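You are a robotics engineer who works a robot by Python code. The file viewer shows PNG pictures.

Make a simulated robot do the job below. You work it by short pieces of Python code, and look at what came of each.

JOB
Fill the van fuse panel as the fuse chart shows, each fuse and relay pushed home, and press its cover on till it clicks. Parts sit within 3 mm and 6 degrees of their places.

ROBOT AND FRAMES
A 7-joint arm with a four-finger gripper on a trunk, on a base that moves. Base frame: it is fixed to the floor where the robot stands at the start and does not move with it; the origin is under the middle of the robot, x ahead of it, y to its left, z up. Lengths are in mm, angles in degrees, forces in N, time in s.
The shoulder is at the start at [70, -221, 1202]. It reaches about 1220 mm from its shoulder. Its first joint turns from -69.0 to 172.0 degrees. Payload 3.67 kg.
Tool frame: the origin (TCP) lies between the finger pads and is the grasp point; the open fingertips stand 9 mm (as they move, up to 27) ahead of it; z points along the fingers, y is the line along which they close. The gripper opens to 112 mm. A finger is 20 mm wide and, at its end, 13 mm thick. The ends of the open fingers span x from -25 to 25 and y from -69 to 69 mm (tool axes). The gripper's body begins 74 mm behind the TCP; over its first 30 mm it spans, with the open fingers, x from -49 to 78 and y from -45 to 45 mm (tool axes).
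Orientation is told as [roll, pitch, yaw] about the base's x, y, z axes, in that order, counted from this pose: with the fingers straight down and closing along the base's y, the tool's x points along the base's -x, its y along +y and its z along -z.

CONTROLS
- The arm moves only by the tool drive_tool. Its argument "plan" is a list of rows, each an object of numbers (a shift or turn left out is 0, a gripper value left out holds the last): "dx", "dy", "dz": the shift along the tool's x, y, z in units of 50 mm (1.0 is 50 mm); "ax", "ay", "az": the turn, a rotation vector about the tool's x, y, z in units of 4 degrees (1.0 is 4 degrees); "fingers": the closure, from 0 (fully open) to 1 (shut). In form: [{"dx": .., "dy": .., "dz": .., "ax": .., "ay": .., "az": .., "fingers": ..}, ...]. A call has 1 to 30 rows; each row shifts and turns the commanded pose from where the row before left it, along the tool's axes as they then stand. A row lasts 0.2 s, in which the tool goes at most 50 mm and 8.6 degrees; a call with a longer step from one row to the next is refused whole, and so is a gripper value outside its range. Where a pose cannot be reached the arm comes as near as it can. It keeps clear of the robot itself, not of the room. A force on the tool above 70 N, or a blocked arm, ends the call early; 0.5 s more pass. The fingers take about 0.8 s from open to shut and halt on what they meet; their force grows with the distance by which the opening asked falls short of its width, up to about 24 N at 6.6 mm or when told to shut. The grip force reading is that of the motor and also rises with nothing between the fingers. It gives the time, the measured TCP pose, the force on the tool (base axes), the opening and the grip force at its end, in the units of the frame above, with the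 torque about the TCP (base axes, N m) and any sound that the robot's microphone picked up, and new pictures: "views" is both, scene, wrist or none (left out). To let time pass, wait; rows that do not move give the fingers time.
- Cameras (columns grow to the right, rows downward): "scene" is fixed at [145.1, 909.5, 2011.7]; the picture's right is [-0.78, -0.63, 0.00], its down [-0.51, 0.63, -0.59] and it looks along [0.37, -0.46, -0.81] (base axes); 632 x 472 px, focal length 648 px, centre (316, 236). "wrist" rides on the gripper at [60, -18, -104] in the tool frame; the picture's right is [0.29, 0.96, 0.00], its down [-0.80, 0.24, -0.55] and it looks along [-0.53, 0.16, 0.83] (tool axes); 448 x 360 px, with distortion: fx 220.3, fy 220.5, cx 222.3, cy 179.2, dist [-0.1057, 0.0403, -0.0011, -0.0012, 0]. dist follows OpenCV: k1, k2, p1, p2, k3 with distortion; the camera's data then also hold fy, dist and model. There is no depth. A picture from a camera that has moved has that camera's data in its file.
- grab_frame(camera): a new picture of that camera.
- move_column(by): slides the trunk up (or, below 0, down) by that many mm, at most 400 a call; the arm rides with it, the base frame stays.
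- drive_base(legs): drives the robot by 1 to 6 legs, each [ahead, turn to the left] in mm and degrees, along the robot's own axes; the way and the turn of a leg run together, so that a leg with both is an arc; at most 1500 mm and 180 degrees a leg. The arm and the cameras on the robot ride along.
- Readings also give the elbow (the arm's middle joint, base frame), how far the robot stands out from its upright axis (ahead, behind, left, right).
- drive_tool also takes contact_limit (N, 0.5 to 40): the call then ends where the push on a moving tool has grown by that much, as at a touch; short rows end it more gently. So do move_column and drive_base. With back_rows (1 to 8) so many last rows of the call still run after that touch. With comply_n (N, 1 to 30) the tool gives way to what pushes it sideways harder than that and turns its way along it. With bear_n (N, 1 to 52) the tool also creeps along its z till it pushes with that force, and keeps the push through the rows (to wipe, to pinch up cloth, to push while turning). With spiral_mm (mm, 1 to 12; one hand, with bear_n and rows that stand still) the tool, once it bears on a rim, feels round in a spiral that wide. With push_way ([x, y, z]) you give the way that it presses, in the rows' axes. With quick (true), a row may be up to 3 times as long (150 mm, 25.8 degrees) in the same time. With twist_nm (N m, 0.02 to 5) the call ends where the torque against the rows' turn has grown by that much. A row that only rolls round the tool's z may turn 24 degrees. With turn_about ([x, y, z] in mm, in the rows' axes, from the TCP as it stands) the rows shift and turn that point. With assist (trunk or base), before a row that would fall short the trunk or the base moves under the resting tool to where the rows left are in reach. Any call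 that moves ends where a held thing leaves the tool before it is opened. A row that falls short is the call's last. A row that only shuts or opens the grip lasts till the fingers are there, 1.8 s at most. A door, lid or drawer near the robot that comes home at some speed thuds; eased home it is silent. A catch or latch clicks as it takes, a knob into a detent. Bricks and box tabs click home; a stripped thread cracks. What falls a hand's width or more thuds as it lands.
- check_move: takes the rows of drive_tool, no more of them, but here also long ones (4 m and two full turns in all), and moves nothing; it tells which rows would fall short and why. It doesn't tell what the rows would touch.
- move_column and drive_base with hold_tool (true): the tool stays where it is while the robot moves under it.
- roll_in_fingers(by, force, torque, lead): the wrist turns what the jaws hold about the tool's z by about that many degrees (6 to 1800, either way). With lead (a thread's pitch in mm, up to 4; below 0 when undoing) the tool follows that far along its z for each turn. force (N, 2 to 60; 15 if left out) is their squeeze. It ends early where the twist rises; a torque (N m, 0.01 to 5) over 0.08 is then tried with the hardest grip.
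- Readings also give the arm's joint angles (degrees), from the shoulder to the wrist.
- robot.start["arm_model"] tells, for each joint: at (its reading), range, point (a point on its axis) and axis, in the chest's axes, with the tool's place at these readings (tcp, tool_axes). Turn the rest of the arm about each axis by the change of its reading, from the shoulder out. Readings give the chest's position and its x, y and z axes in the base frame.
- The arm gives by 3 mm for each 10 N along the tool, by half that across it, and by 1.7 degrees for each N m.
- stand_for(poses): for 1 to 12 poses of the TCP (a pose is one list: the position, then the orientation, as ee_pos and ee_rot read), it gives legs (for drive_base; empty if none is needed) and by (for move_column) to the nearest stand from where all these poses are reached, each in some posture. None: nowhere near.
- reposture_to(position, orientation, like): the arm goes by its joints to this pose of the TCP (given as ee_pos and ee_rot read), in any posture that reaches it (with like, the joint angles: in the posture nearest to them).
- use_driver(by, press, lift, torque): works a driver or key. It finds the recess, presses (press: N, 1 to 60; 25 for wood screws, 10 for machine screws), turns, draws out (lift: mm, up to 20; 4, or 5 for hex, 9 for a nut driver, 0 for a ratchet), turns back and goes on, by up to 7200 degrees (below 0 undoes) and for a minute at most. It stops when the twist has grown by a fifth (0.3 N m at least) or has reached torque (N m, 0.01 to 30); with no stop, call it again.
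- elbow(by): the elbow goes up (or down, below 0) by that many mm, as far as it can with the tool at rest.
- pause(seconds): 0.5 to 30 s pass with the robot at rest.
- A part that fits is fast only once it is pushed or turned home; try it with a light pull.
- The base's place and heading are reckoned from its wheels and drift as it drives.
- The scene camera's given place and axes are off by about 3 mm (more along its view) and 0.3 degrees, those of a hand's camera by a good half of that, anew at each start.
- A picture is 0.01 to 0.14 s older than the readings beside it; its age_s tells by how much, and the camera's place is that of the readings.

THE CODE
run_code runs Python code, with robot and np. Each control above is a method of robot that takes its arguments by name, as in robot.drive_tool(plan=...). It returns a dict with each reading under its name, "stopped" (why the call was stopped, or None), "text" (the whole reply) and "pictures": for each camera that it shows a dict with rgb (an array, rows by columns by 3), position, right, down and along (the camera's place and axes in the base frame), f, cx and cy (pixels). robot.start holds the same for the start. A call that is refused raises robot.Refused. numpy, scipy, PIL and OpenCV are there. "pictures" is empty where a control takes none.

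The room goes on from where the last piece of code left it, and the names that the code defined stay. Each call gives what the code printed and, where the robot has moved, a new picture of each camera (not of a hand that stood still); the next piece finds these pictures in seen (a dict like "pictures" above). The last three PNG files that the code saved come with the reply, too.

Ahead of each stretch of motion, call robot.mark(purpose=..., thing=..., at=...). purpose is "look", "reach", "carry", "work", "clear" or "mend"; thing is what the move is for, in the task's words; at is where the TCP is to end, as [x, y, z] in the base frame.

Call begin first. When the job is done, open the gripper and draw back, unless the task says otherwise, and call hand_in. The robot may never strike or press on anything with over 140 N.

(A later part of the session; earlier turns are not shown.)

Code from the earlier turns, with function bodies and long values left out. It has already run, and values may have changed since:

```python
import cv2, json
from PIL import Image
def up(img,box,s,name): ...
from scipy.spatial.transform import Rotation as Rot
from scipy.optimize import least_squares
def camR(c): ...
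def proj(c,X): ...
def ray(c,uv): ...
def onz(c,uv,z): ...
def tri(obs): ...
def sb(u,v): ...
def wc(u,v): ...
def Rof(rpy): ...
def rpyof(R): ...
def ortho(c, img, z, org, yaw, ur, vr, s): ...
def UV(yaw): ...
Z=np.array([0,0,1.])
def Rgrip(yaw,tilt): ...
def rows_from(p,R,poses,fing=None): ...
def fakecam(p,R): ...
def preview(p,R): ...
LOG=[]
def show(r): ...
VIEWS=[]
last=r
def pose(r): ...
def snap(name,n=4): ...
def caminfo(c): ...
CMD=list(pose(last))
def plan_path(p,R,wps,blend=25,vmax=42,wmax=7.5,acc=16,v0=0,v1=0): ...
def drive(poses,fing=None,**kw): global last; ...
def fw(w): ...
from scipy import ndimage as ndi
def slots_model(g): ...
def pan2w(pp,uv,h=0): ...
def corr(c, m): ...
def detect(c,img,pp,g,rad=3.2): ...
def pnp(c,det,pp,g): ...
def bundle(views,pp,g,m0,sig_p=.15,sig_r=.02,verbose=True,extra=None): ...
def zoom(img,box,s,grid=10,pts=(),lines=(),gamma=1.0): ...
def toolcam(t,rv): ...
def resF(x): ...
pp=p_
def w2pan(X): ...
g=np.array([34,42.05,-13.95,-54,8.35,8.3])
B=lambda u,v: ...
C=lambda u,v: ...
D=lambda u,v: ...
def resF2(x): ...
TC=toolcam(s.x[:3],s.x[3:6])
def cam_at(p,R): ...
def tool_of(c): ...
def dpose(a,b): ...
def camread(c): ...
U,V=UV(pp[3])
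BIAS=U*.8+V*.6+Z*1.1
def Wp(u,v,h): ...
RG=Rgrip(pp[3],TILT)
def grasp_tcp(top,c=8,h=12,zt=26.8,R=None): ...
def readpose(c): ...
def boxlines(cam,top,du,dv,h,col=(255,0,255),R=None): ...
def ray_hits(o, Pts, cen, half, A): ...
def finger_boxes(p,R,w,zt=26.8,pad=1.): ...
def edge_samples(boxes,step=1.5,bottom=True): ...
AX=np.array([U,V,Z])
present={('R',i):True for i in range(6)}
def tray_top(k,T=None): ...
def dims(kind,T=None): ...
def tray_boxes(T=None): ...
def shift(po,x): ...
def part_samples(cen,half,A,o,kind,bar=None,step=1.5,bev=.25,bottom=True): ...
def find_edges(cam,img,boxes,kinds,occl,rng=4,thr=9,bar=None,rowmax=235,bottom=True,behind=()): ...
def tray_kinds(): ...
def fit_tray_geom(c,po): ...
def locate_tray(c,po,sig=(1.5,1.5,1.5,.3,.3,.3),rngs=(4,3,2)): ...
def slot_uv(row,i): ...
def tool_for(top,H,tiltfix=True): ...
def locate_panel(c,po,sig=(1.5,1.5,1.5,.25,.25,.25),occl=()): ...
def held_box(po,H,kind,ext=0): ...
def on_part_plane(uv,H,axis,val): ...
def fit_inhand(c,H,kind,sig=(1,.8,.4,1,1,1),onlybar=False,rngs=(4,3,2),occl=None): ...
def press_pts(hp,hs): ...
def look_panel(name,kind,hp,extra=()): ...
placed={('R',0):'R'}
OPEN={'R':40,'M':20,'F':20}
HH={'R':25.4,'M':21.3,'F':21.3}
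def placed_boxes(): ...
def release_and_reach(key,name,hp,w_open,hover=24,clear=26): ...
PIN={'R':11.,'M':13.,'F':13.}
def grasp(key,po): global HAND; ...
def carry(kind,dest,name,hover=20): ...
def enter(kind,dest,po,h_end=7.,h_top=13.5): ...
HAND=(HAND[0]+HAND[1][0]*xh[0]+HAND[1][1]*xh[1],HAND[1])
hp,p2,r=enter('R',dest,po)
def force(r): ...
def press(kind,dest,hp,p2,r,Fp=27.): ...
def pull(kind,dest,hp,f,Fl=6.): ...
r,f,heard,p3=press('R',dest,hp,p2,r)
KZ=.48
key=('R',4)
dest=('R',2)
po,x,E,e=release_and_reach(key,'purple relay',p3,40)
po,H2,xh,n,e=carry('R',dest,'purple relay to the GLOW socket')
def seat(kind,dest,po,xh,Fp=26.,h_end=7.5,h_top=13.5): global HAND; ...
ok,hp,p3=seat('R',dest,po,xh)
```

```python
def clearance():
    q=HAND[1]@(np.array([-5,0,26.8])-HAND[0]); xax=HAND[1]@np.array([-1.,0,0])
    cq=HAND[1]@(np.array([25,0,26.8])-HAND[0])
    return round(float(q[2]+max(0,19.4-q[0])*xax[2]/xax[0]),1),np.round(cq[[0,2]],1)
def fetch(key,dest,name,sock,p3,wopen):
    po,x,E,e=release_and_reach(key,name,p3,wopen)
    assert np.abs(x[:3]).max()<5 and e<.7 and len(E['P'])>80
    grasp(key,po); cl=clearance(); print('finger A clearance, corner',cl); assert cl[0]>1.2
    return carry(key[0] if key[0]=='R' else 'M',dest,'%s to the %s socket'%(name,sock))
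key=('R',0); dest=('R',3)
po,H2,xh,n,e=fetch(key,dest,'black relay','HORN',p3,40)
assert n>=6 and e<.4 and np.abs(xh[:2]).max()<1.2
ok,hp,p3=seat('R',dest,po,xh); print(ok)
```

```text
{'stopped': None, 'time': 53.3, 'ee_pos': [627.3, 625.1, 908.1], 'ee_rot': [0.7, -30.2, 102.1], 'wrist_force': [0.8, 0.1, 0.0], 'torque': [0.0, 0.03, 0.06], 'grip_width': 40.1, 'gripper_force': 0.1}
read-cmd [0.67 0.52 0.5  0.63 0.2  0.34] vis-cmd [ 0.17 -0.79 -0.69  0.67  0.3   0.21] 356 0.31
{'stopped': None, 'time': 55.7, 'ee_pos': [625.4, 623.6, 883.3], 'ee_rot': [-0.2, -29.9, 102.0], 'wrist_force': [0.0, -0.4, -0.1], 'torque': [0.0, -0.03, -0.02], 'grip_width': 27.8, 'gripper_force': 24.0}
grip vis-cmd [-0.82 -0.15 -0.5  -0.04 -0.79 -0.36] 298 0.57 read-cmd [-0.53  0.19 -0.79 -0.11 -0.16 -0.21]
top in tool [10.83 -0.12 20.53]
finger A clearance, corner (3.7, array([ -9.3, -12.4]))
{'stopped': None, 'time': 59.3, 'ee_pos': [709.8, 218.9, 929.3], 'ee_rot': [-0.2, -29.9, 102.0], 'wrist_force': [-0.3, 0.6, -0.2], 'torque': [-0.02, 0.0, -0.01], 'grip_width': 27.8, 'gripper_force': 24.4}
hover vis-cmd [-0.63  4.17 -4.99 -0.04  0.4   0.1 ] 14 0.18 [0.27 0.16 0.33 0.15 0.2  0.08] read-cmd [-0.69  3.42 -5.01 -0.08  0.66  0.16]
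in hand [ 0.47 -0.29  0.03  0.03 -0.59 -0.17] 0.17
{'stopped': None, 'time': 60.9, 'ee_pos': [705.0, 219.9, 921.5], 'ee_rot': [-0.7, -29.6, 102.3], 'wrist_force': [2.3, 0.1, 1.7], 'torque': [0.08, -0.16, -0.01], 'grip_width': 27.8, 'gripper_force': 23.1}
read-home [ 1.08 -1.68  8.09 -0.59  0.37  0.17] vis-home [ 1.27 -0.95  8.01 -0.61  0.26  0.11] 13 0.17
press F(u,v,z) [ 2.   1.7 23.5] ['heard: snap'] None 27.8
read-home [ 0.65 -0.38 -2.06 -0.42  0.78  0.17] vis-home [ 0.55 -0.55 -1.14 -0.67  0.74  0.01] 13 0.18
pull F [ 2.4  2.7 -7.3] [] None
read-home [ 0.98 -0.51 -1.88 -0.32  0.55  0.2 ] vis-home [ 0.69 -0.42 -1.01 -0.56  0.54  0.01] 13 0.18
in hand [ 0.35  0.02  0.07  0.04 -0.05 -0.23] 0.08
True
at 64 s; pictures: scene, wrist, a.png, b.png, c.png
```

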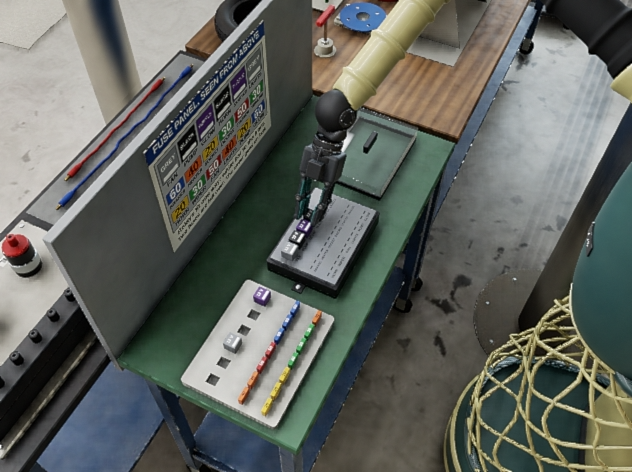

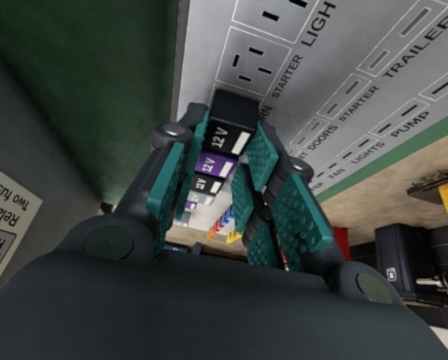

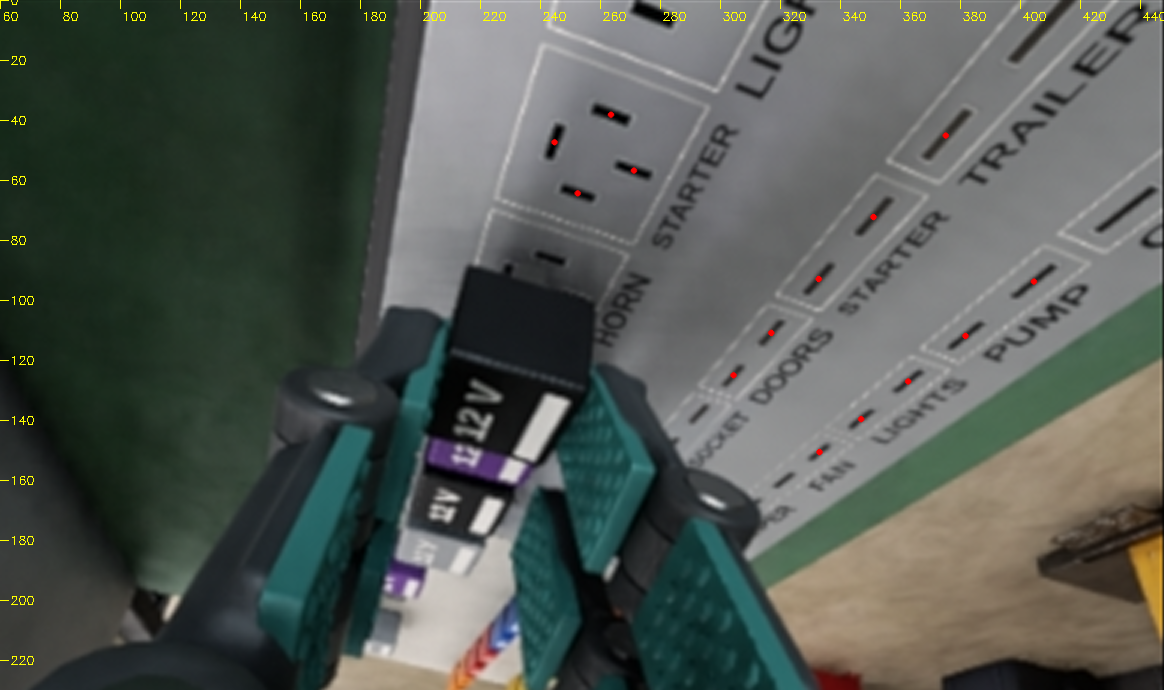

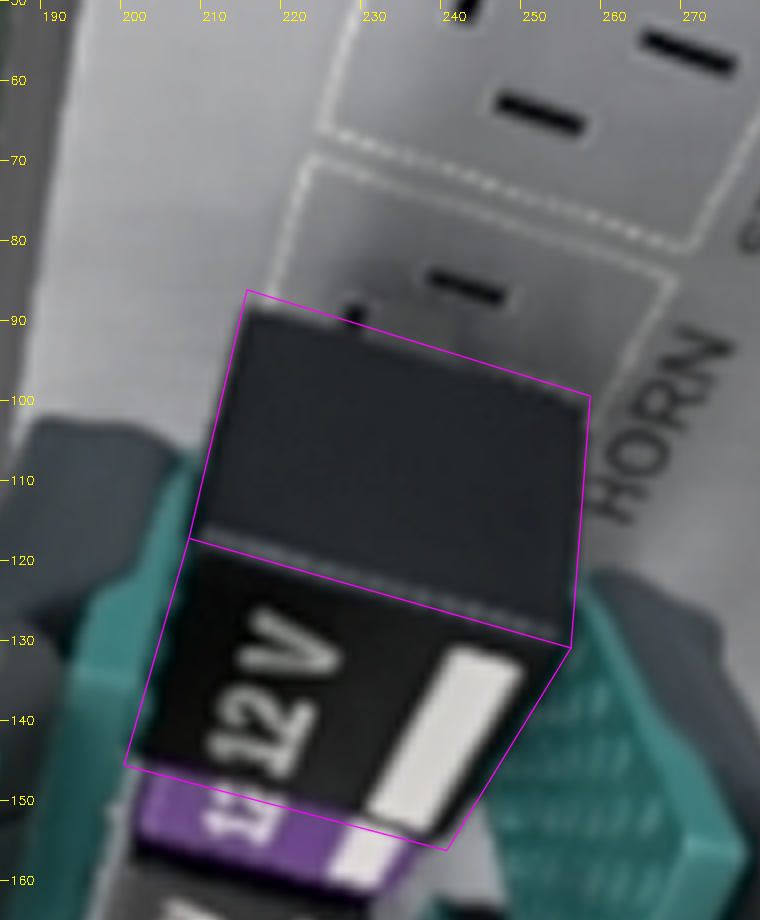

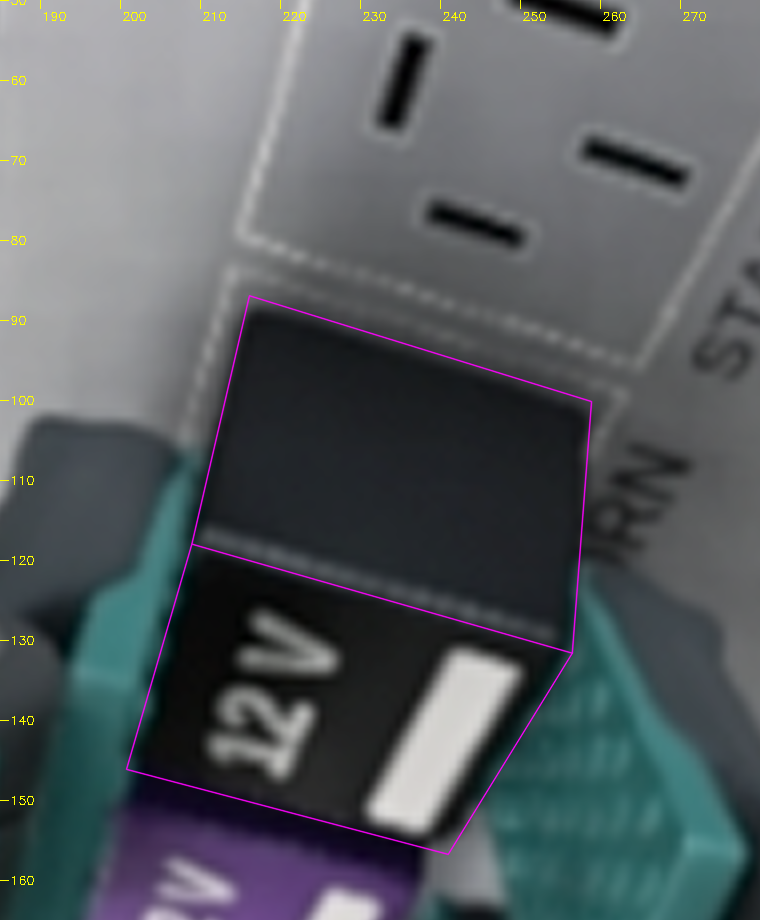

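```python
DR=[CMD[0].copy(),CMD[1].copy()]; WIN=[]
def drive(poses,fing=None,**kw):
    global last
    rows=rows_from(CMD[0],CMD[1],poses,fing)
    last=robot.drive_tool(plan=rows,**kw); LOG.append(last['text'])
    if last['stopped']:
        p,R=pose(last); CMD[:]=[p+BIAS,poses[-1][1] if np.degrees(Rot.from_matrix(R.T@poses[-1][1]).magnitude())<1.5 else R]; DR[:]=[CMD[0].copy(),CMD[1].copy()]; WIN.clear()
    else:
        dp=CMD[1].T@(np.array(poses[-1][0])-CMD[0]); dR=CMD[1].T@poses[-1][1]
        DR[:]=[DR[0]+DR[1]@dp,DR[1]@dR]; CMD[:]=[np.array(poses[-1][0]),poses[-1][1]]
    return last
def cmd_estimate(c):
    if np.linalg.norm(c['F'])<2.5: WIN.append((DR[0].copy(),DR[1].copy(),readpose(c)))
    W=WIN[-10:]
    if not W: return CMD[0],CMD[1]
    def res(x):
        Q=Rot.from_rotvec(np.radians(x[3:])).as_matrix(); o=[]
        for p,R,(rp,rR) in W: o+=list((DR[0]+x[:3]+Q@(p-DR[0])-rp)/1.3)+list(np.degrees(Rot.from_matrix(Q@R@rR.T).as_rotvec())/.22)
        return np.array(o)
    s=least_squares(res,np.zeros(6)); return DR[0]+s.x[:3],Rot.from_rotvec(np.radians(s.x[3:])).as_matrix()@DR[1]
def sync(c,po,q):
    pe,Re=cmd_estimate(c); CMD[:]=[po[0]+(po[1]-Re)@q,Re]; print('   vis-DR',dpose(po,(pe,Re)))
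CORNER=np.array([20,0,26.8])
def tip_q(kind): return HAND[0]-HAND[1][2]*(HH[kind]+PIN[kind])
SIGT=(1.5,1.5,1.5,.13,.13,.13)
def release_and_reach(key,name,hp,w_open,hover=24,clear=27):
    tgt=grasp_tcp(tray_top(key)); here=(hp[0],CMD[1])
    robot.mark(purpose='clear',thing='the part just seated',at=list(hp[0]+Z*clear))
    drive([here,here],fing=[None,fw(w_open)])
    robot.mark(purpose='reach',thing=name,at=list(tgt))
    p1=hp[0]+Z*clear; p2=tgt-U*25; p2[2]=p1[2]-4
    ps,pk=plan_path(*CMD,[(p1,CMD[1]),(p2,RG),(tgt+Z*hover,RG)],blend=[9,22],acc=13)
    r=drive(ps,fing=[fw(OPEN[key[0]]) if k>1.15 else None for k in pk]); show(r)
    c=snap('tray %s%d'%key); rp=readpose(c)
    po,x,E,e=locate_tray(c,rp,sig=SIGT); print('read-cmd',dpose(rp,CMD),'vis-cmd',dpose(po,CMD),len(E['P']),round(e,2))
    sync(c,po,CORNER)
    cam=cam_at(*po); L=[]
    for k in present:
        if present[k] and (tray_top(k)-cam['position'])@cam['along']>45: L+=boxlines(cam,tray_top(k),*dims(k[0]),col=(255,255,0) if k==key else (255,0,255))
    Image.fromarray(zoom(c['rgb'],(60,0,448,230),3,grid=20,lines=L)).save('a.png')
    return po,x,E,e
def grasp(key,po):
    global HAND
    tgt=grasp_tcp(tray_top(key))
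    ps,_=plan_path(*CMD,[(tgt,RG)],vmax=5,acc=5)
    r=drive(ps,contact_limit=8)
    if r['stopped']: print(r['text']); raise RuntimeError('touch on the way down')
    r=drive([tuple(CMD)],fing=[fw(14) if key[0]=='R' else 1.]); show(r)
    c=snap('grip %s%d'%key); rp=readpose(c)
    po,x,E,e=locate_tray(c,((rp[0]+CMD[0])/2,rp[1]),sig=(1,1,1,.1,.1,.1)); print('grip vis-cmd',dpose(po,CMD),len(E['P']),round(e,2),'read-cmd',dpose(rp,CMD))
    sync(c,po,CORNER)
    t=po[1].T@(tray_top(key)-po[0]); print('top in tool',np.round(t,2)); t[1]=0
    zt=po[1].T@Z; tl=np.degrees(np.arctan2(-zt[0],-zt[2]))
    HAND=(t,AX@Rgrip(pp[3],tl)); present[key]=False
    wd=r['grip_width']; assert abs(wd-(28.2 if key[0]=='R' else 9))<1.6, 'odd width'
    return c
def carry(kind,dest,name,hover=None):
    hover=hover or PIN[kind]+8
    home=Wp(*slot_uv(*dest),HH[kind]); hp=tool_for(home,HAND); hov=(hp[0]+Z*hover,hp[1])
    robot.mark(purpose='carry',thing=name,at=list(hp[0]))
    inway=[k for k in placed if k[0]==dest[0] and k[1]<dest[1]]
    hi=hp[0][2]+PIN[kind]+(HH[kind]+9 if inway else 16)
    p1=CMD[0]+Z*30; p1b=CMD[0]-U*25; p1b[2]=hi
    p2=hov[0]+U*(0 if inway else 12); p2[2]=hi
    ps,pk=plan_path(*CMD,[(p1,CMD[1]),(p1b,hp[1]),(p2,hp[1]),hov],blend=[10,18,12],acc=13)
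    r=drive(ps); show(r)
    if r['stopped']: print(r['text']); raise RuntimeError('stopped')
    return look_hover(kind,dest)
def look_hover(kind,dest):
    c=snap('hover %s%d'%dest); rp=readpose(c)
    occ=finger_boxes(*rp,c['w'],pad=3)+[held_box(rp,HAND,kind,PIN[kind]+1)]+placed_boxes()
    po,x,det,e,sd=locate_panel(c,rp,sig=SIGT,occl=occ); print('hover vis-cmd',dpose(po,CMD),len(det),round(e,2),np.round(sd,2),'read-cmd',dpose(rp,CMD))
    H2,xh,E,eh=fit_inhand(c,HAND,kind,onlybar=(kind=='R'),sig=(1,.6,.4,.6,.6,.6)); print('in hand',np.round(xh,2),round(eh,2))
    sync(c,po,tip_q(kind))
    Image.fromarray(zoom(c['rgb'],(60,0,448,230),3,grid=20,pts=det.values())).save('a.png')
    Image.fromarray(zoom(c['rgb'],(185,50,280,165),8,gamma=.8,lines=boxlines(TC,HAND[0],*dims(kind),R=HAND[1]))).save('b.png')
    return po,H2,xh,len(det),e
def look_panel(name,kind,hp,extra=()):
    c=snap(name); rp=readpose(c)
    occ=finger_boxes(*rp,c['w'],pad=3)+[held_box(rp,HAND,kind,3)]+list(extra)
    po,x,det,e,sd=locate_panel(c,rp,sig=SIGT,occl=occ); print('  ',name,'read-home',dpose(rp,hp),'vis-home',dpose(po,hp),len(det),round(e,2))
    return c,po
def enter(kind,dest,po,h_end=7.,h_top=13.5):
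    hp=tool_for(Wp(*slot_uv(*dest),HH[kind]),HAND)
    robot.mark(purpose='work',thing='push the %s home'%('relay' if kind=='R' else 'fuse'),at=list(hp[0]))
    h0=po[0][2]-hp[0][2]; h1=min(h0-.5,h_top+1)
    hs=[(h0+h1)/2,h1]+list(np.linspace(h1-1,h_end,4))
    r=drive([(hp[0]+Z*h,hp[1]) for h in hs],contact_limit=6); show(r)
    c,p2=look_panel('enter',kind,hp,placed_boxes())
    return hp,p2,r
def pull(kind,dest,hp,f,Fl=6.):
    robot.mark(purpose='work',thing='light pull on the %s'%('relay' if kind=='R' else 'fuse'),at=list(hp[0]))
    D=(f[2]+Fl)*KZ; p0=CMD[0].copy(); R=CMD[1]
    r=drive([(p0+Z*D*k,R) for k in(.45,.85,1,1,1)]); f=force(r); print('pull F',np.round(f,1),[l for l in r['text'].split('\n') if 'heard' in l],r['stopped'])
    c,p3=look_panel('pulled',kind,hp,placed_boxes())
    H2,xh,E,eh=fit_inhand(c,HAND,kind,onlybar=(kind=='R'),sig=(1,.6,.4,.6,.6,.6)); print('in hand',np.round(xh,2),round(eh,2))
    Image.fromarray(zoom(c['rgb'],(185,50,280,165),8,gamma=.8,lines=boxlines(TC,HAND[0],*dims(kind),R=HAND[1]))).save('c.png')
    ok=f[2]<-2.5 and p3[0][2]-hp[0][2]<1.3
    CMD[0]=p3[0]-Z*f[2]*KZ-(U*f[0]+V*f[1])*.2
    return ok,p3
# the loaded hand leans about 0.3 degrees; start the chain from the unloaded lean
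CMD[1]=Rot.from_matrix(np.array([readpose(v)[1] for v in VIEWS[-3:]])).mean().as_matrix(); DR[:]=[CMD[0].copy(),CMD[1].copy()]
key=('R',5); dest=('R',4)
po,H2,xh,n,e=fetch(key,dest,'purple relay','STARTER',p3,40)
assert n>=6 and e<.4 and np.abs(xh[:2]).max()<1.2
ok,hp,p3=seat('R',dest,po,xh); print(ok)
```

```text
{'stopped': None, 'time': 66.6, 'ee_pos': [668.5, 429.3, 905.1], 'ee_rot': [0.6, -29.8, 101.7], 'wrist_force': [-0.8, -0.5, 0.1], 'torque': [-0.03, -0.01, 0.02], 'grip_width': 40.1, 'gripper_force': 0.1}
read-cmd [ 0.24  1.12 -2.34  0.52 -0.31 -0.09] vis-cmd [-0.31 -0.79 -2.78  0.68 -0.47 -0.16] 383 0.27
   vis-DR [-0.55 -1.91 -0.44  0.17 -0.16 -0.07]
{'stopped': None, 'time': 68.7, 'ee_pos': [667.0, 430.2, 885.7], 'ee_rot': [0.0, -29.9, 102.0], 'wrist_force': [0.0, 1.1, 0.8], 'torque': [0.03, 0.03, 0.0], 'grip_width': 28.3, 'gripper_force': 24.0}
grip vis-cmd [ 1.17  0.12 -0.02  0.4  -0.27 -0.01] 287 0.42 read-cmd [ 1.56 -0.3   1.26  0.03 -0.06 -0.06]
   vis-DR [ 0.07 -0.74 -0.86  0.38 -0.24  0.02]
top in tool [12.98 -0.05 19.86]
finger A clearance, corner (3.1, array([ -7., -12.]))
{'stopped': None, 'time': 71.5, 'ee_pos': [713.6, 188.2, 932.3], 'ee_rot': [-0.1, -29.5, 102.2], 'wrist_force': [0.4, -0.3, -1.1], 'torque': [0.0, 0.02, 0.0], 'grip_width': 28.3, 'gripper_force': 24.2}
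hover vis-cmd [-0.1   0.24 -0.65 -0.16 -0.27  0.07] 13 0.16 [0.2  0.14 0.28 0.11 0.12 0.07] read-cmd [ 0.45  0.18 -0.06 -0.15 -0.22  0.07]
in hand [ 0.06 -0.02 -0.15 -0.13 -0.35  0.09] 0.17
   vis-DR [-0.31 -0.44 -1.32 -0.11 -0.23  0.07]
{'stopped': None, 'time': 73.2, 'ee_pos': [712.2, 188.2, 922.6], 'ee_rot': [-0.1, -29.9, 102.3], 'wrist_force': [0.2, 0.4, 0.3], 'torque': [0.06, 0.0, 0.0], 'grip_width': 28.3, 'gripper_force': 23.5}
   enter read-home [ 0.45  0.07  8.74 -0.1   0.11  0.12] vis-home [ 0.16  0.04  8.76 -0.12  0.06  0.12] 13 0.19
press F(u,v,z) [-0.5 -5.  25.5] ['heard: snap'] None 28.3
   pressed read-home [ 0.83  0.35 -0.74 -0.12  0.23  0.13] vis-home [ 0.02  0.1  -0.19 -0.21  0.26  0.06] 11 0.44
pull F [ 0.4 -1.4 -7.4] [] None
   pulled read-home [ 0.9   0.4  -0.74 -0.02  0.12  0.09] vis-home [ 0.17  0.13 -0.32 -0.06  0.13  0.03] 12 0.44
in hand [ 0.1  -0.02 -0.1  -0.11 -0.19  0.07] 0.13
True
at 76 s; pictures: scene, wrist, a.png, b.png, c.png
```

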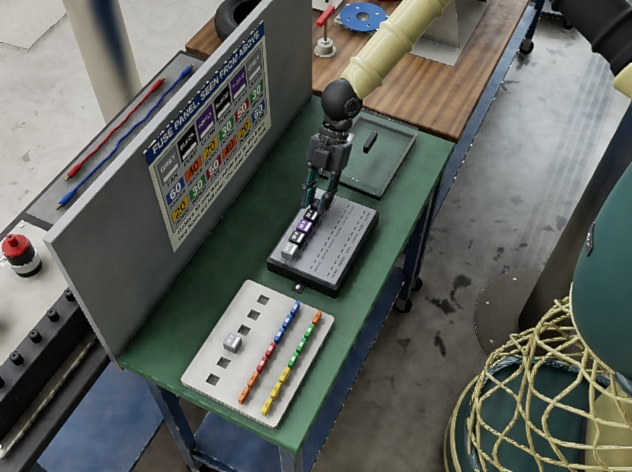

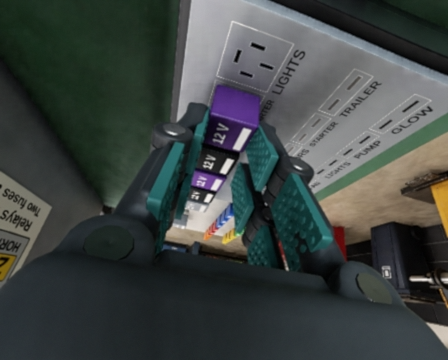

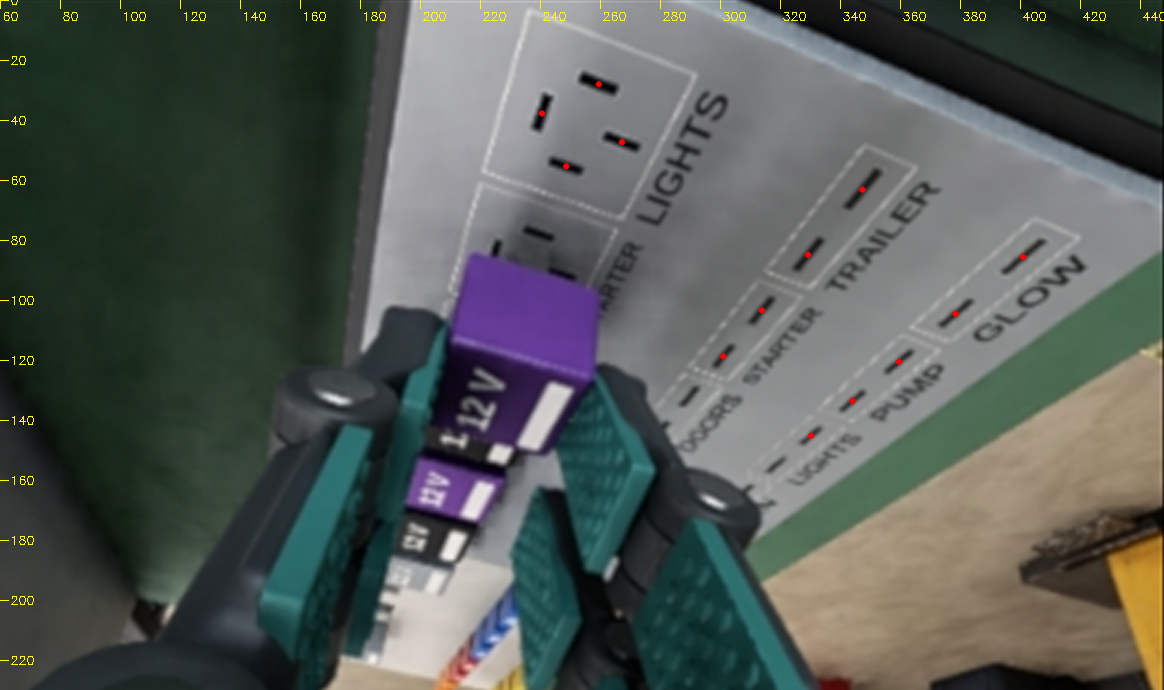

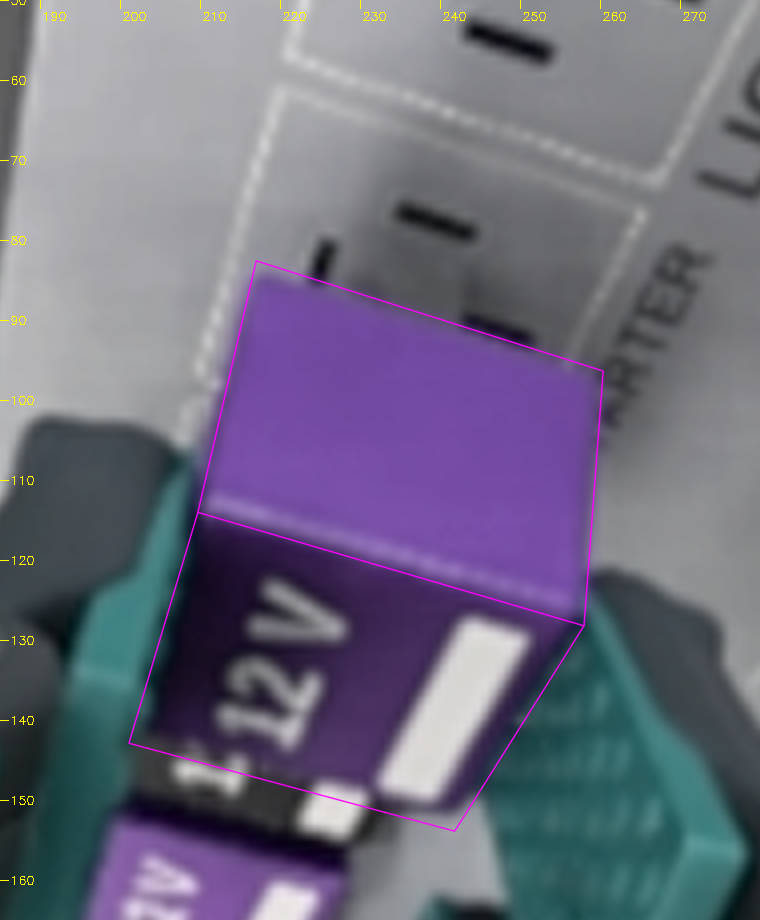

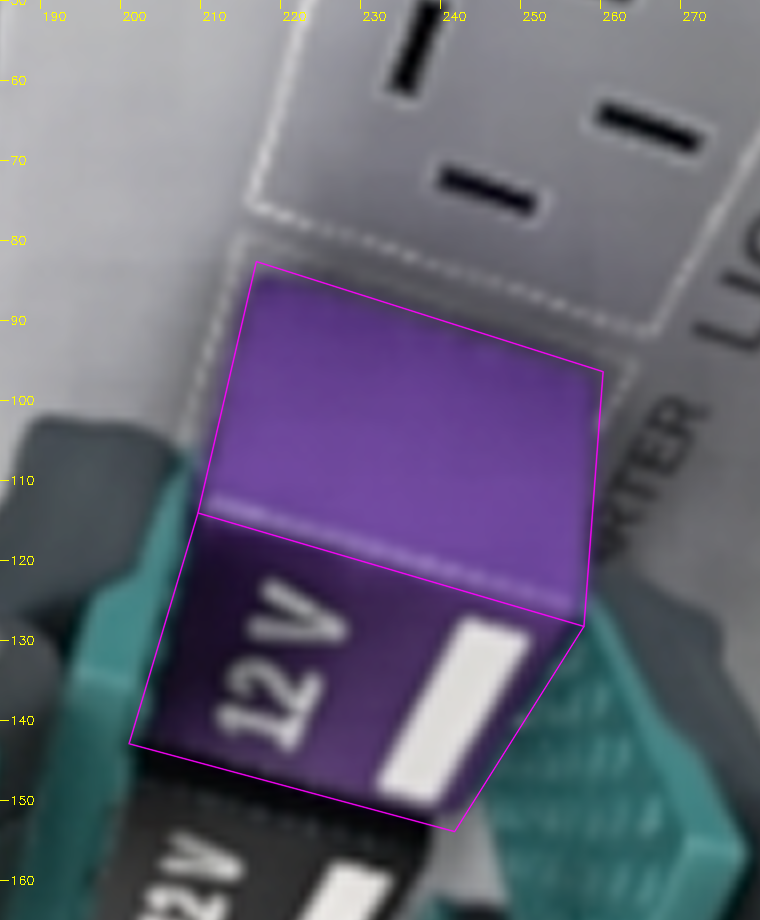

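```python
key=('R',2); dest=('R',5)
po,H2,xh,n,e=fetch(key,dest,'grey relay','LIGHTS',p3,40)
assert n>=6 and e<.4 and np.abs(xh[:2]).max()<1.2
ok,hp,p3=seat('R',dest,po,xh,h_end=7); print(ok)
```

```text
{'stopped': None, 'time': 80.2, 'ee_pos': [642.2, 545.5, 908.2], 'ee_rot': [-0.1, -29.9, 102.3], 'wrist_force': [-0.1, 1.6, -0.5], 'torque': [0.01, 0.0, 0.01], 'grip_width': 40.2, 'gripper_force': 0.2}
read-cmd [-0.04 -0.88  0.69 -0.11 -0.14  0.19] vis-cmd [-0.61 -2.41  0.14  0.04 -0.12  0.15] 340 0.26
   vis-DR [-1.   -2.03  0.33  0.07 -0.11  0.1 ]
{'stopped': None, 'time': 82.5, 'ee_pos': [645.6, 545.8, 885.5], 'ee_rot': [0.0, -29.8, 102.3], 'wrist_force': [-0.9, 0.7, 0.6], 'torque': [-0.03, 0.03, 0.05], 'grip_width': 27.9, 'gripper_force': 23.9}
grip vis-cmd [ 0.37  0.07 -0.43  0.02 -0.09  0.22] 231 0.49 read-cmd [-0.57  3.5   1.4   0.01 -0.2   0.18]
   vis-DR [-0.36 -2.25 -0.4   0.03 -0.07  0.2 ]
top in tool [12.15  0.07 19.87]
finger A clearance, corner (3.2, array([ -7.7, -12.4]))
{'stopped': None, 'time': 86.1, 'ee_pos': [722.6, 154.9, 931.4], 'ee_rot': [0.0, -29.9, 102.4], 'wrist_force': [-0.8, 0.7, -0.8], 'torque': [-0.01, -0.02, 0.01], 'grip_width': 27.9, 'gripper_force': 23.4}
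hover vis-cmd [ 0.58  1.57 -2.54 -0.09 -0.03  0.22] 5 0.07 [0.49 0.42 0.58 0.13 0.13 0.12] read-cmd [ 0.44  2.22 -1.58 -0.06 -0.03  0.25]
in hand [ 0.34  0.23 -0.22 -0.19 -0.49  0.14] 0.27
   vis-DR [ 0.19 -0.8  -2.49 -0.08 -0.06  0.19]
Traceback (most recent call last):
  File "code39", line 4, in <module>
    assert n>=6 and e<.4 and np.abs(xh[:2]).max()<1.2
           ^^^^^^^^^^^^^^^^^^^^^^^^^^^^^^^^^^^^^^^^^^
AssertionError
at 86 s; pictures: scene, wrist, a.png, b.png
```

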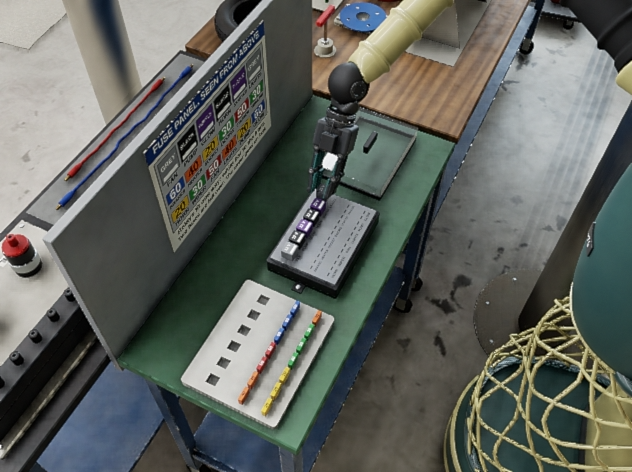

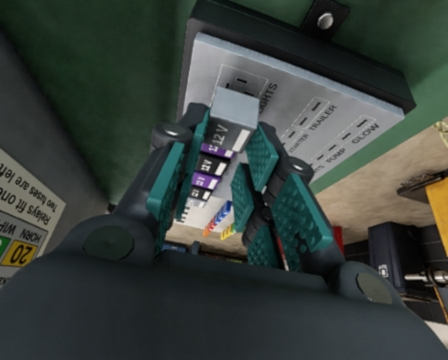

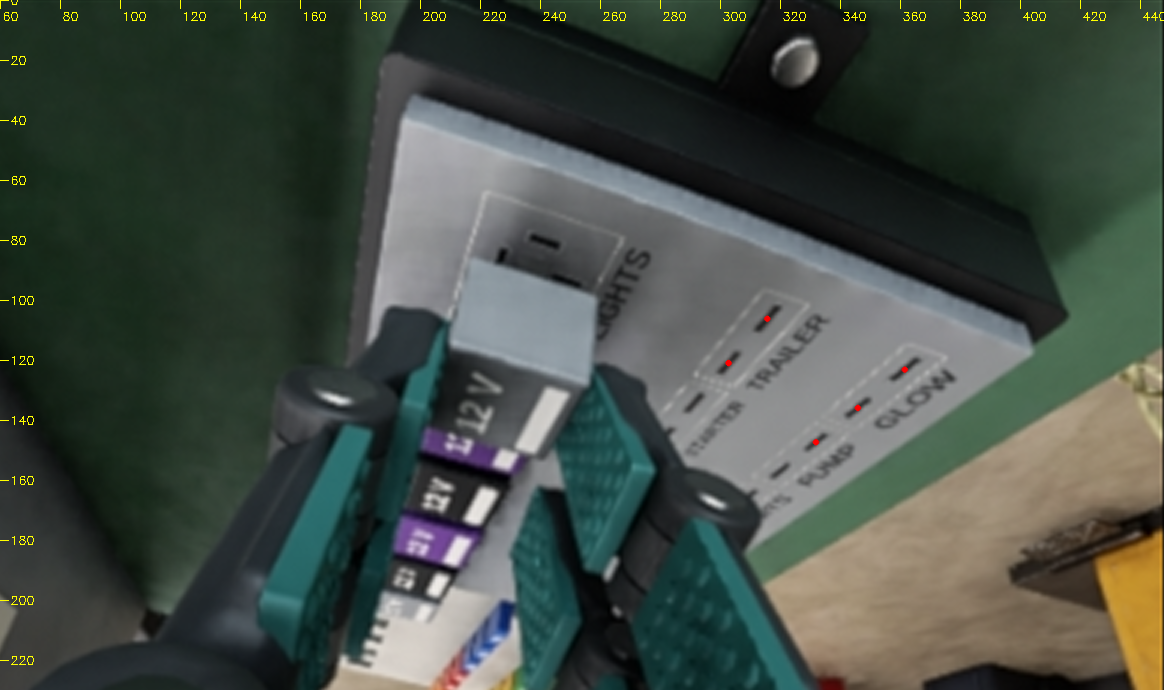

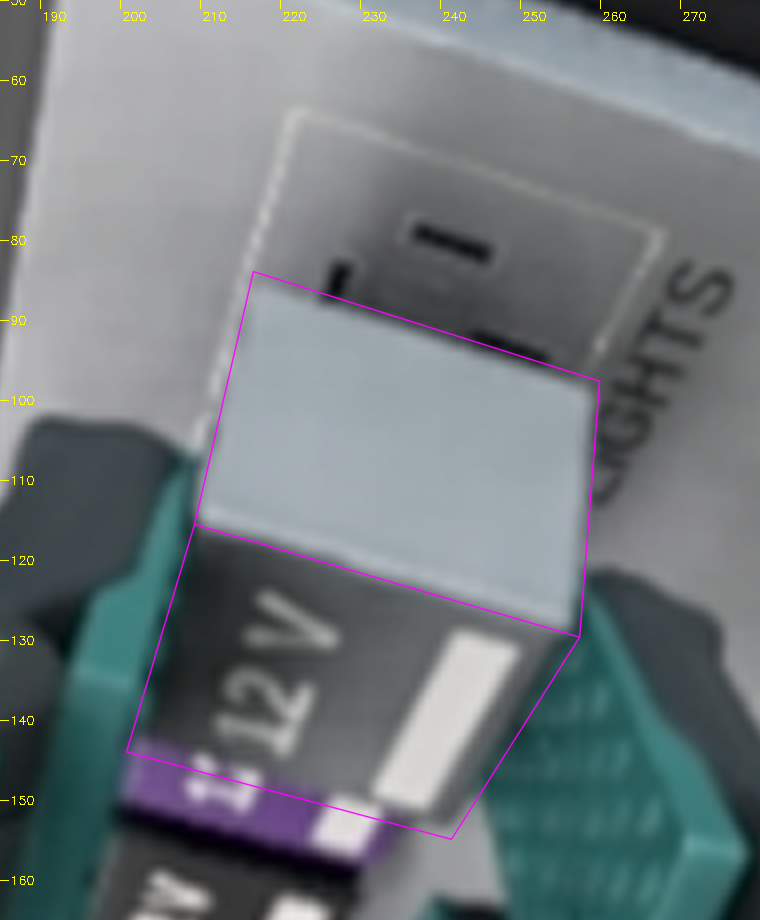

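```python
import inspect
def detect(c,img,pp,g,rad=3.0):
    sl=slots_model(g); G=img.astype(np.float32).mean(2); out={}
    sat=img.astype(np.float32).max(2)-img.astype(np.float32).min(2)
    for k,(u,v,o) in enumerate(sl):
        cen=np.array([u,v]); ok=True
        for it in range(4):
            a=np.arange(-6.6,6.61,.2); b=np.arange(-rad,rad+.01,.2)
            if k%8<4: a=np.arange(-5.4,5.41,.2)
            A,B=np.meshgrid(a,b); du,dv=(A,B) if o==0 else (B,A)
            X=pan2w(pp,np.c_[(cen[0]+du).ravel(),(cen[1]+dv).ravel()])
            if np.min((X-c['position'])@c['along'])<20: ok=False;break
            m=proj(c,X)
            if m[:,0].min()<2 or m[:,1].min()<2 or m[:,0].max()>img.shape[1]-3 or m[:,1].max()>img.shape[0]-3: ok=False;break
            val=ndi.map_coordinates(G,[m[:,1],m[:,0]],order=3,prefilter=False).reshape(A.shape)
            sv=ndi.map_coordinates(sat,[m[:,1],m[:,0]],order=1)
            bg=(val[0]+val[-1])/2; bgs=np.polyval(np.polyfit(a,bg,1),a); rel=val/bgs[None]; edge=np.r_[rel[0],rel[-1]]
            if bgs.min()<45 or edge.min()<.8 or edge.max()>1.25 or sv.max()>32 or rel.min()>.8: ok=False;break
            w=np.clip(1-rel-.25*(1-rel.min()),0,None)
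            cen=cen+np.array([(w*du).sum(),(w*dv).sum()])/w.sum()
        if ok and np.linalg.norm(cen-[u,v])<3: out[k]=proj(c,pan2w(pp,cen))[0]
    return out
PE=dict(far=77.,front=-77.,left=109.,right=-109.,rz=-7.)
def plate_edges(cam,img,occl,rng=3):
    tu=np.arange(-104,105,4.); tv=np.arange(-72,73,4.); S=[]
    S+=[(Wp(u,PE['far'],0),U,-V,0) for u in tu]+[(Wp(u,PE['front'],0),U,V,1) for u in tu]+[(Wp(PE['left'],v,0),V,-U,2) for v in tv]
    if (cam['position']-pp[:3])@U<-120: S+=[(Wp(PE['right'],v,PE['rz']),V,Z,3) for v in tv]
    Pt,Dr,In,Id=[np.array([s[k] for s in S]) for k in range(4)]; o=cam['position']
    rel=(Pt-o)@camR(cam).T; vis=(rel[:,2]>30)&(np.hypot(rel[:,0],rel[:,1])<1.6*rel[:,2])
    for cen,half,A in occl: vis&=~ray_hits(o,Pt,cen,half+2,A)
    q=proj(cam,Pt); vis&=(q[:,0]>6)&(q[:,0]<441)&(q[:,1]>6)&(q[:,1]<225)
    Pt,Dr,In,Id,q=[a[vis] for a in(Pt,Dr,In,Id,q)]
    if len(q)==0: return dict(P=np.zeros((0,3)),n=np.zeros((0,2)),q=np.zeros((0,2)),id=Id)
    t=proj(cam,Pt+Dr*.5)-q; t/=np.linalg.norm(t,axis=1,keepdims=True); nrm=np.c_[-t[:,1],t[:,0]]; nrm*=np.sign(((q-proj(cam,Pt+In))*nrm).sum(1))[:,None]
    ss=np.arange(-rng-.5,rng+.51,.25); I=img.min(2).astype(np.float32); prof=0
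    for a in(-1,0,1):
        xy=q[:,None]+nrm[:,None]*ss[None,:,None]+a*t[:,None]; prof=prof+cv2.remap(I,xy[...,0].astype(np.float32),xy[...,1].astype(np.float32),cv2.INTER_CUBIC)/3
    gr=prof[:,:-4]-prof[:,4:]; sm=ss[2:-2]; k=gr.argmax(1); gm=gr.max(1)
    wgt=np.clip(gr-.6*gm[:,None],0,None)*(abs(sm[None]-sm[k][:,None])<1.3); off=(wgt*sm).sum(1)/(wgt.sum(1)+1e-9)
    ok=(gm>14)&(k>0)&(k<len(sm)-1)
    return dict(P=Pt[ok],n=nrm[ok],q=(q+nrm*off[:,None])[ok],id=Id[ok])
_locate_slots=locate_panel
pl=[]
for c in VIEWS:
    if c['name'].startswith('hover') or c['name'] in('v8',):
        rp=readpose(c); occ=finger_boxes(*rp,c['w'],pad=3)+[held_box(rp,HAND,'R',12)]
        po,x,det,e,sd=_locate_slots(c,rp,sig=SIGT,occl=occ); cam=cam_at(*po); E=plate_edges(cam,c['rgb'],occ,rng=5); out=[]
        for i,ax in enumerate((1,1,0,2)):
            k=E['id']==i
            if k.sum()<3: out.append(None); continue
            d=AX[ax]; px=((proj(cam,E['P'][k]+d)-proj(cam,E['P'][k]))*E['n'][k]).sum(1); off=((E['q'][k]-proj(cam,E['P'][k]))*E['n'][k]).sum(1)
            out.append((int(k.sum()),round(float(np.median(off/px)),2)))
        print(c['name'],len(det),round(e,2),np.round(x,2),out)
```

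```text
v8 14 0.16 [-0.33  0.41  0.49 -0.02 -0.05  0.04] [(14, -0.06), (18, 0.74), (14, 0.51), None]
hover R1 16 0.17 [-0.13 -0.98  0.09 -0.01 -0.05 -0.01] [(15, -0.07), (23, 0.75), None, None]
hover R2 16 0.16 [ 0.2   0.08 -1.04 -0.   -0.06  0.01] [(15, -0.09), (23, 0.74), None, None]
hover R3 14 0.18 [-0.04  0.62 -0.03  0.02 -0.05 -0.02] [(14, 0.0), (21, 0.81), None, None]
hover R4 14 0.18 [-0.46 -0.04 -0.76  0.   -0.04  0.02] [(15, 0.02), (23, 0.82), (3, 6.94), (22, -5.73)]
hover R5 5 0.06 [ 0.21 -0.73 -1.12 -0.01 -0.01 -0.04] [(9, -0.31), (15, 0.8), (3, 16.93), (37, -4.22)]
at 86 s; pictures: none, as the robot has not moved
```

```python
PE.update(far=76.95,front=-76.23,left=109.5,rz=-12.)
for c in VIEWS:
    if c['name'] in('hover R4','hover R5') or (c['name'] in('enter','pressed') and w2pan(c['p'])[0,0]<-40):
        rp=readpose(c); occ=finger_boxes(*rp,c['w'],pad=3)+[held_box(rp,HAND,'R',12)]
        po,x,det,e,sd=_locate_slots(c,rp,sig=SIGT,occl=occ); cam=cam_at(*po); E=plate_edges(cam,c['rgb'],occ,rng=4); k=E['id']==3
        px=((proj(cam,E['P'][k]+Z)-proj(cam,E['P'][k]))*E['n'][k]).sum(1); off=((E['q'][k]-proj(cam,E['P'][k]))*E['n'][k]).sum(1)
        print(c['name'],len(det),k.sum(),np.round(np.percentile(off/px,[20,50,80]),2) if k.sum() else None)
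c=VIEWS[-1]; cam=cam_at(*_locate_slots(c,readpose(c),sig=SIGT,occl=occ)[0])
L=[(proj(cam,Wp(-109,v,z))[0],proj(cam,Wp(-109,v+11,z))[0]) for v in range(-77,77,11) for z in(0,-12)]
Image.fromarray(zoom(c['rgb'],(170,0,430,160),5,lines=L,gamma=.7)).save('a.png')
```

```text
hover R4 14 21 [-1.06 -0.94 -0.83]
enter 13 22 [-0.85 -0.74 -0.68]
pressed 11 24 [-0.49 -0.36 -0.26]
hover R5 5 37 [0.64 0.7  0.79]
at 86 s; pictures: a.png
```

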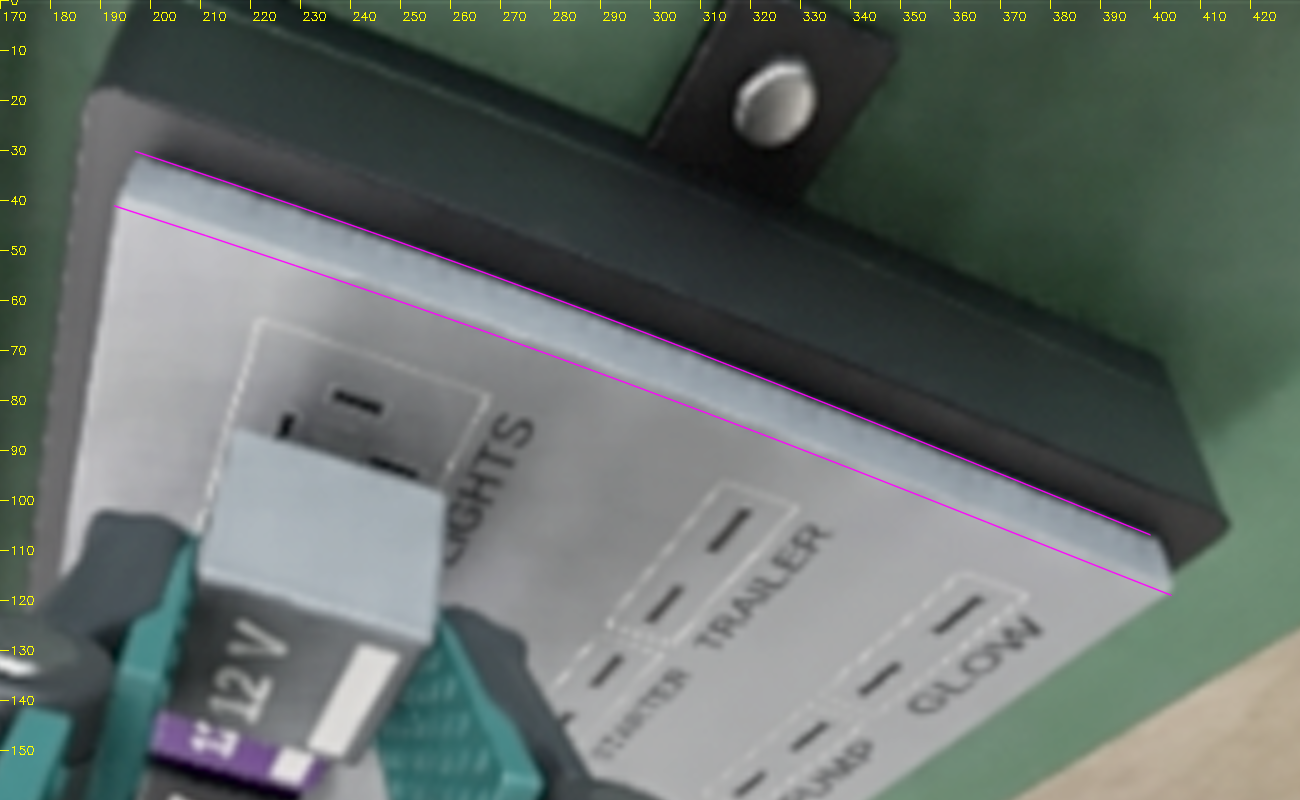

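```python
PE.update(right=-109.85,rz=-10.)
def locate_panel(c,po,sig=SIGT,occl=()):
    sl=slots_model(g); X=pan2w(pp,sl[:,:2])
    p1,x,det,e,sd=_locate_slots(c,po,sig=sig,occl=occl)
    for it in range(3):
        cam=cam_at(*shift(po,x)); E=plate_edges(cam,c['rgb'],occl,rng=[4,3,2][it])
        d=detect(cam,c['rgb'],pp,g); ok=np.ones(len(X),bool)
        for cen,half,A in occl: ok&=~ray_hits(cam['position'],X,cen,half,A)
        det={k:v for k,v in d.items() if ok[k] and v[1]<225}; ks=list(det); uv=np.array([det[k] for k in ks]).reshape(-1,2)
        def res(x):
            cm=cam_at(*shift(po,x))
            return np.r_[(proj(cm,X[ks])-uv).ravel()/.25 if ks else [],((proj(cm,E['P'])-E['q'])*E['n']).sum(1)/.9 if len(E['P']) else [],x/np.array(sig)]
        s=least_squares(res,x,loss='soft_l1'); x=s.x
    n=2*len(ks); e=np.sqrt(np.mean(np.r_[s.fun[:n]*.25,s.fun[n:-6]*.9]**2))
    global LASTE; LASTE=E
    return shift(po,x),x,det,e,np.sqrt(np.diag(np.linalg.inv(s.jac.T@s.jac)))
WIN.pop()
po,H2,xh,n,e=look_hover('R',dest); print(len(LASTE['P']))
assert e<.5
ok,hp,p3=seat('R',dest,po,xh,h_end=7); print(ok)
```

```text
hover vis-cmd [-0.12  0.03  0.09 -0.07 -0.07  0.15] 6 0.07 [0.23 0.19 0.27 0.11 0.12 0.09] read-cmd [-0.09  0.56  0.96 -0.05 -0.05  0.21]
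in hand [ 0.33  0.23 -0.22 -0.19 -0.5   0.14] 0.27
   vis-DR [ 0.01 -0.69 -2.4  -0.07 -0.07  0.15]
61
{'stopped': None, 'time': 87.7, 'ee_pos': [721.8, 153.4, 924.2], 'ee_rot': [-0.1, -29.9, 102.2], 'wrist_force': [-0.4, 0.8, 2.3], 'torque': [0.04, 0.07, 0.0], 'grip_width': 27.9, 'gripper_force': 23.7}
   enter read-home [-0.54  0.9   9.96 -0.03 -0.05  0.13] vis-home [-0.62  0.71  9.21 -0.07 -0.06  0.16] 5 0.09
press F(u,v,z) [ 1.4 -2.5 28.6] ['heard: snap'] None 27.9
   pressed read-home [-0.72  0.22  1.16 -0.34  0.2   0.23] vis-home [-0.83  0.21  0.17 -0.36  0.21  0.18] 4 0.17
pull F [ -0.1   3.6 -10.5] [] None
   pulled read-home [-0.34  0.22  0.66 -0.21 -0.05  0.23] vis-home [-0.54  0.21  0.14 -0.24 -0.04  0.18] 4 0.13
in hand [ 0.27 -0.02 -0.09 -0.17 -0.04  0.06] 0.21
True
at 91 s; pictures: scene, wrist, a.png, b.png, c.png
```

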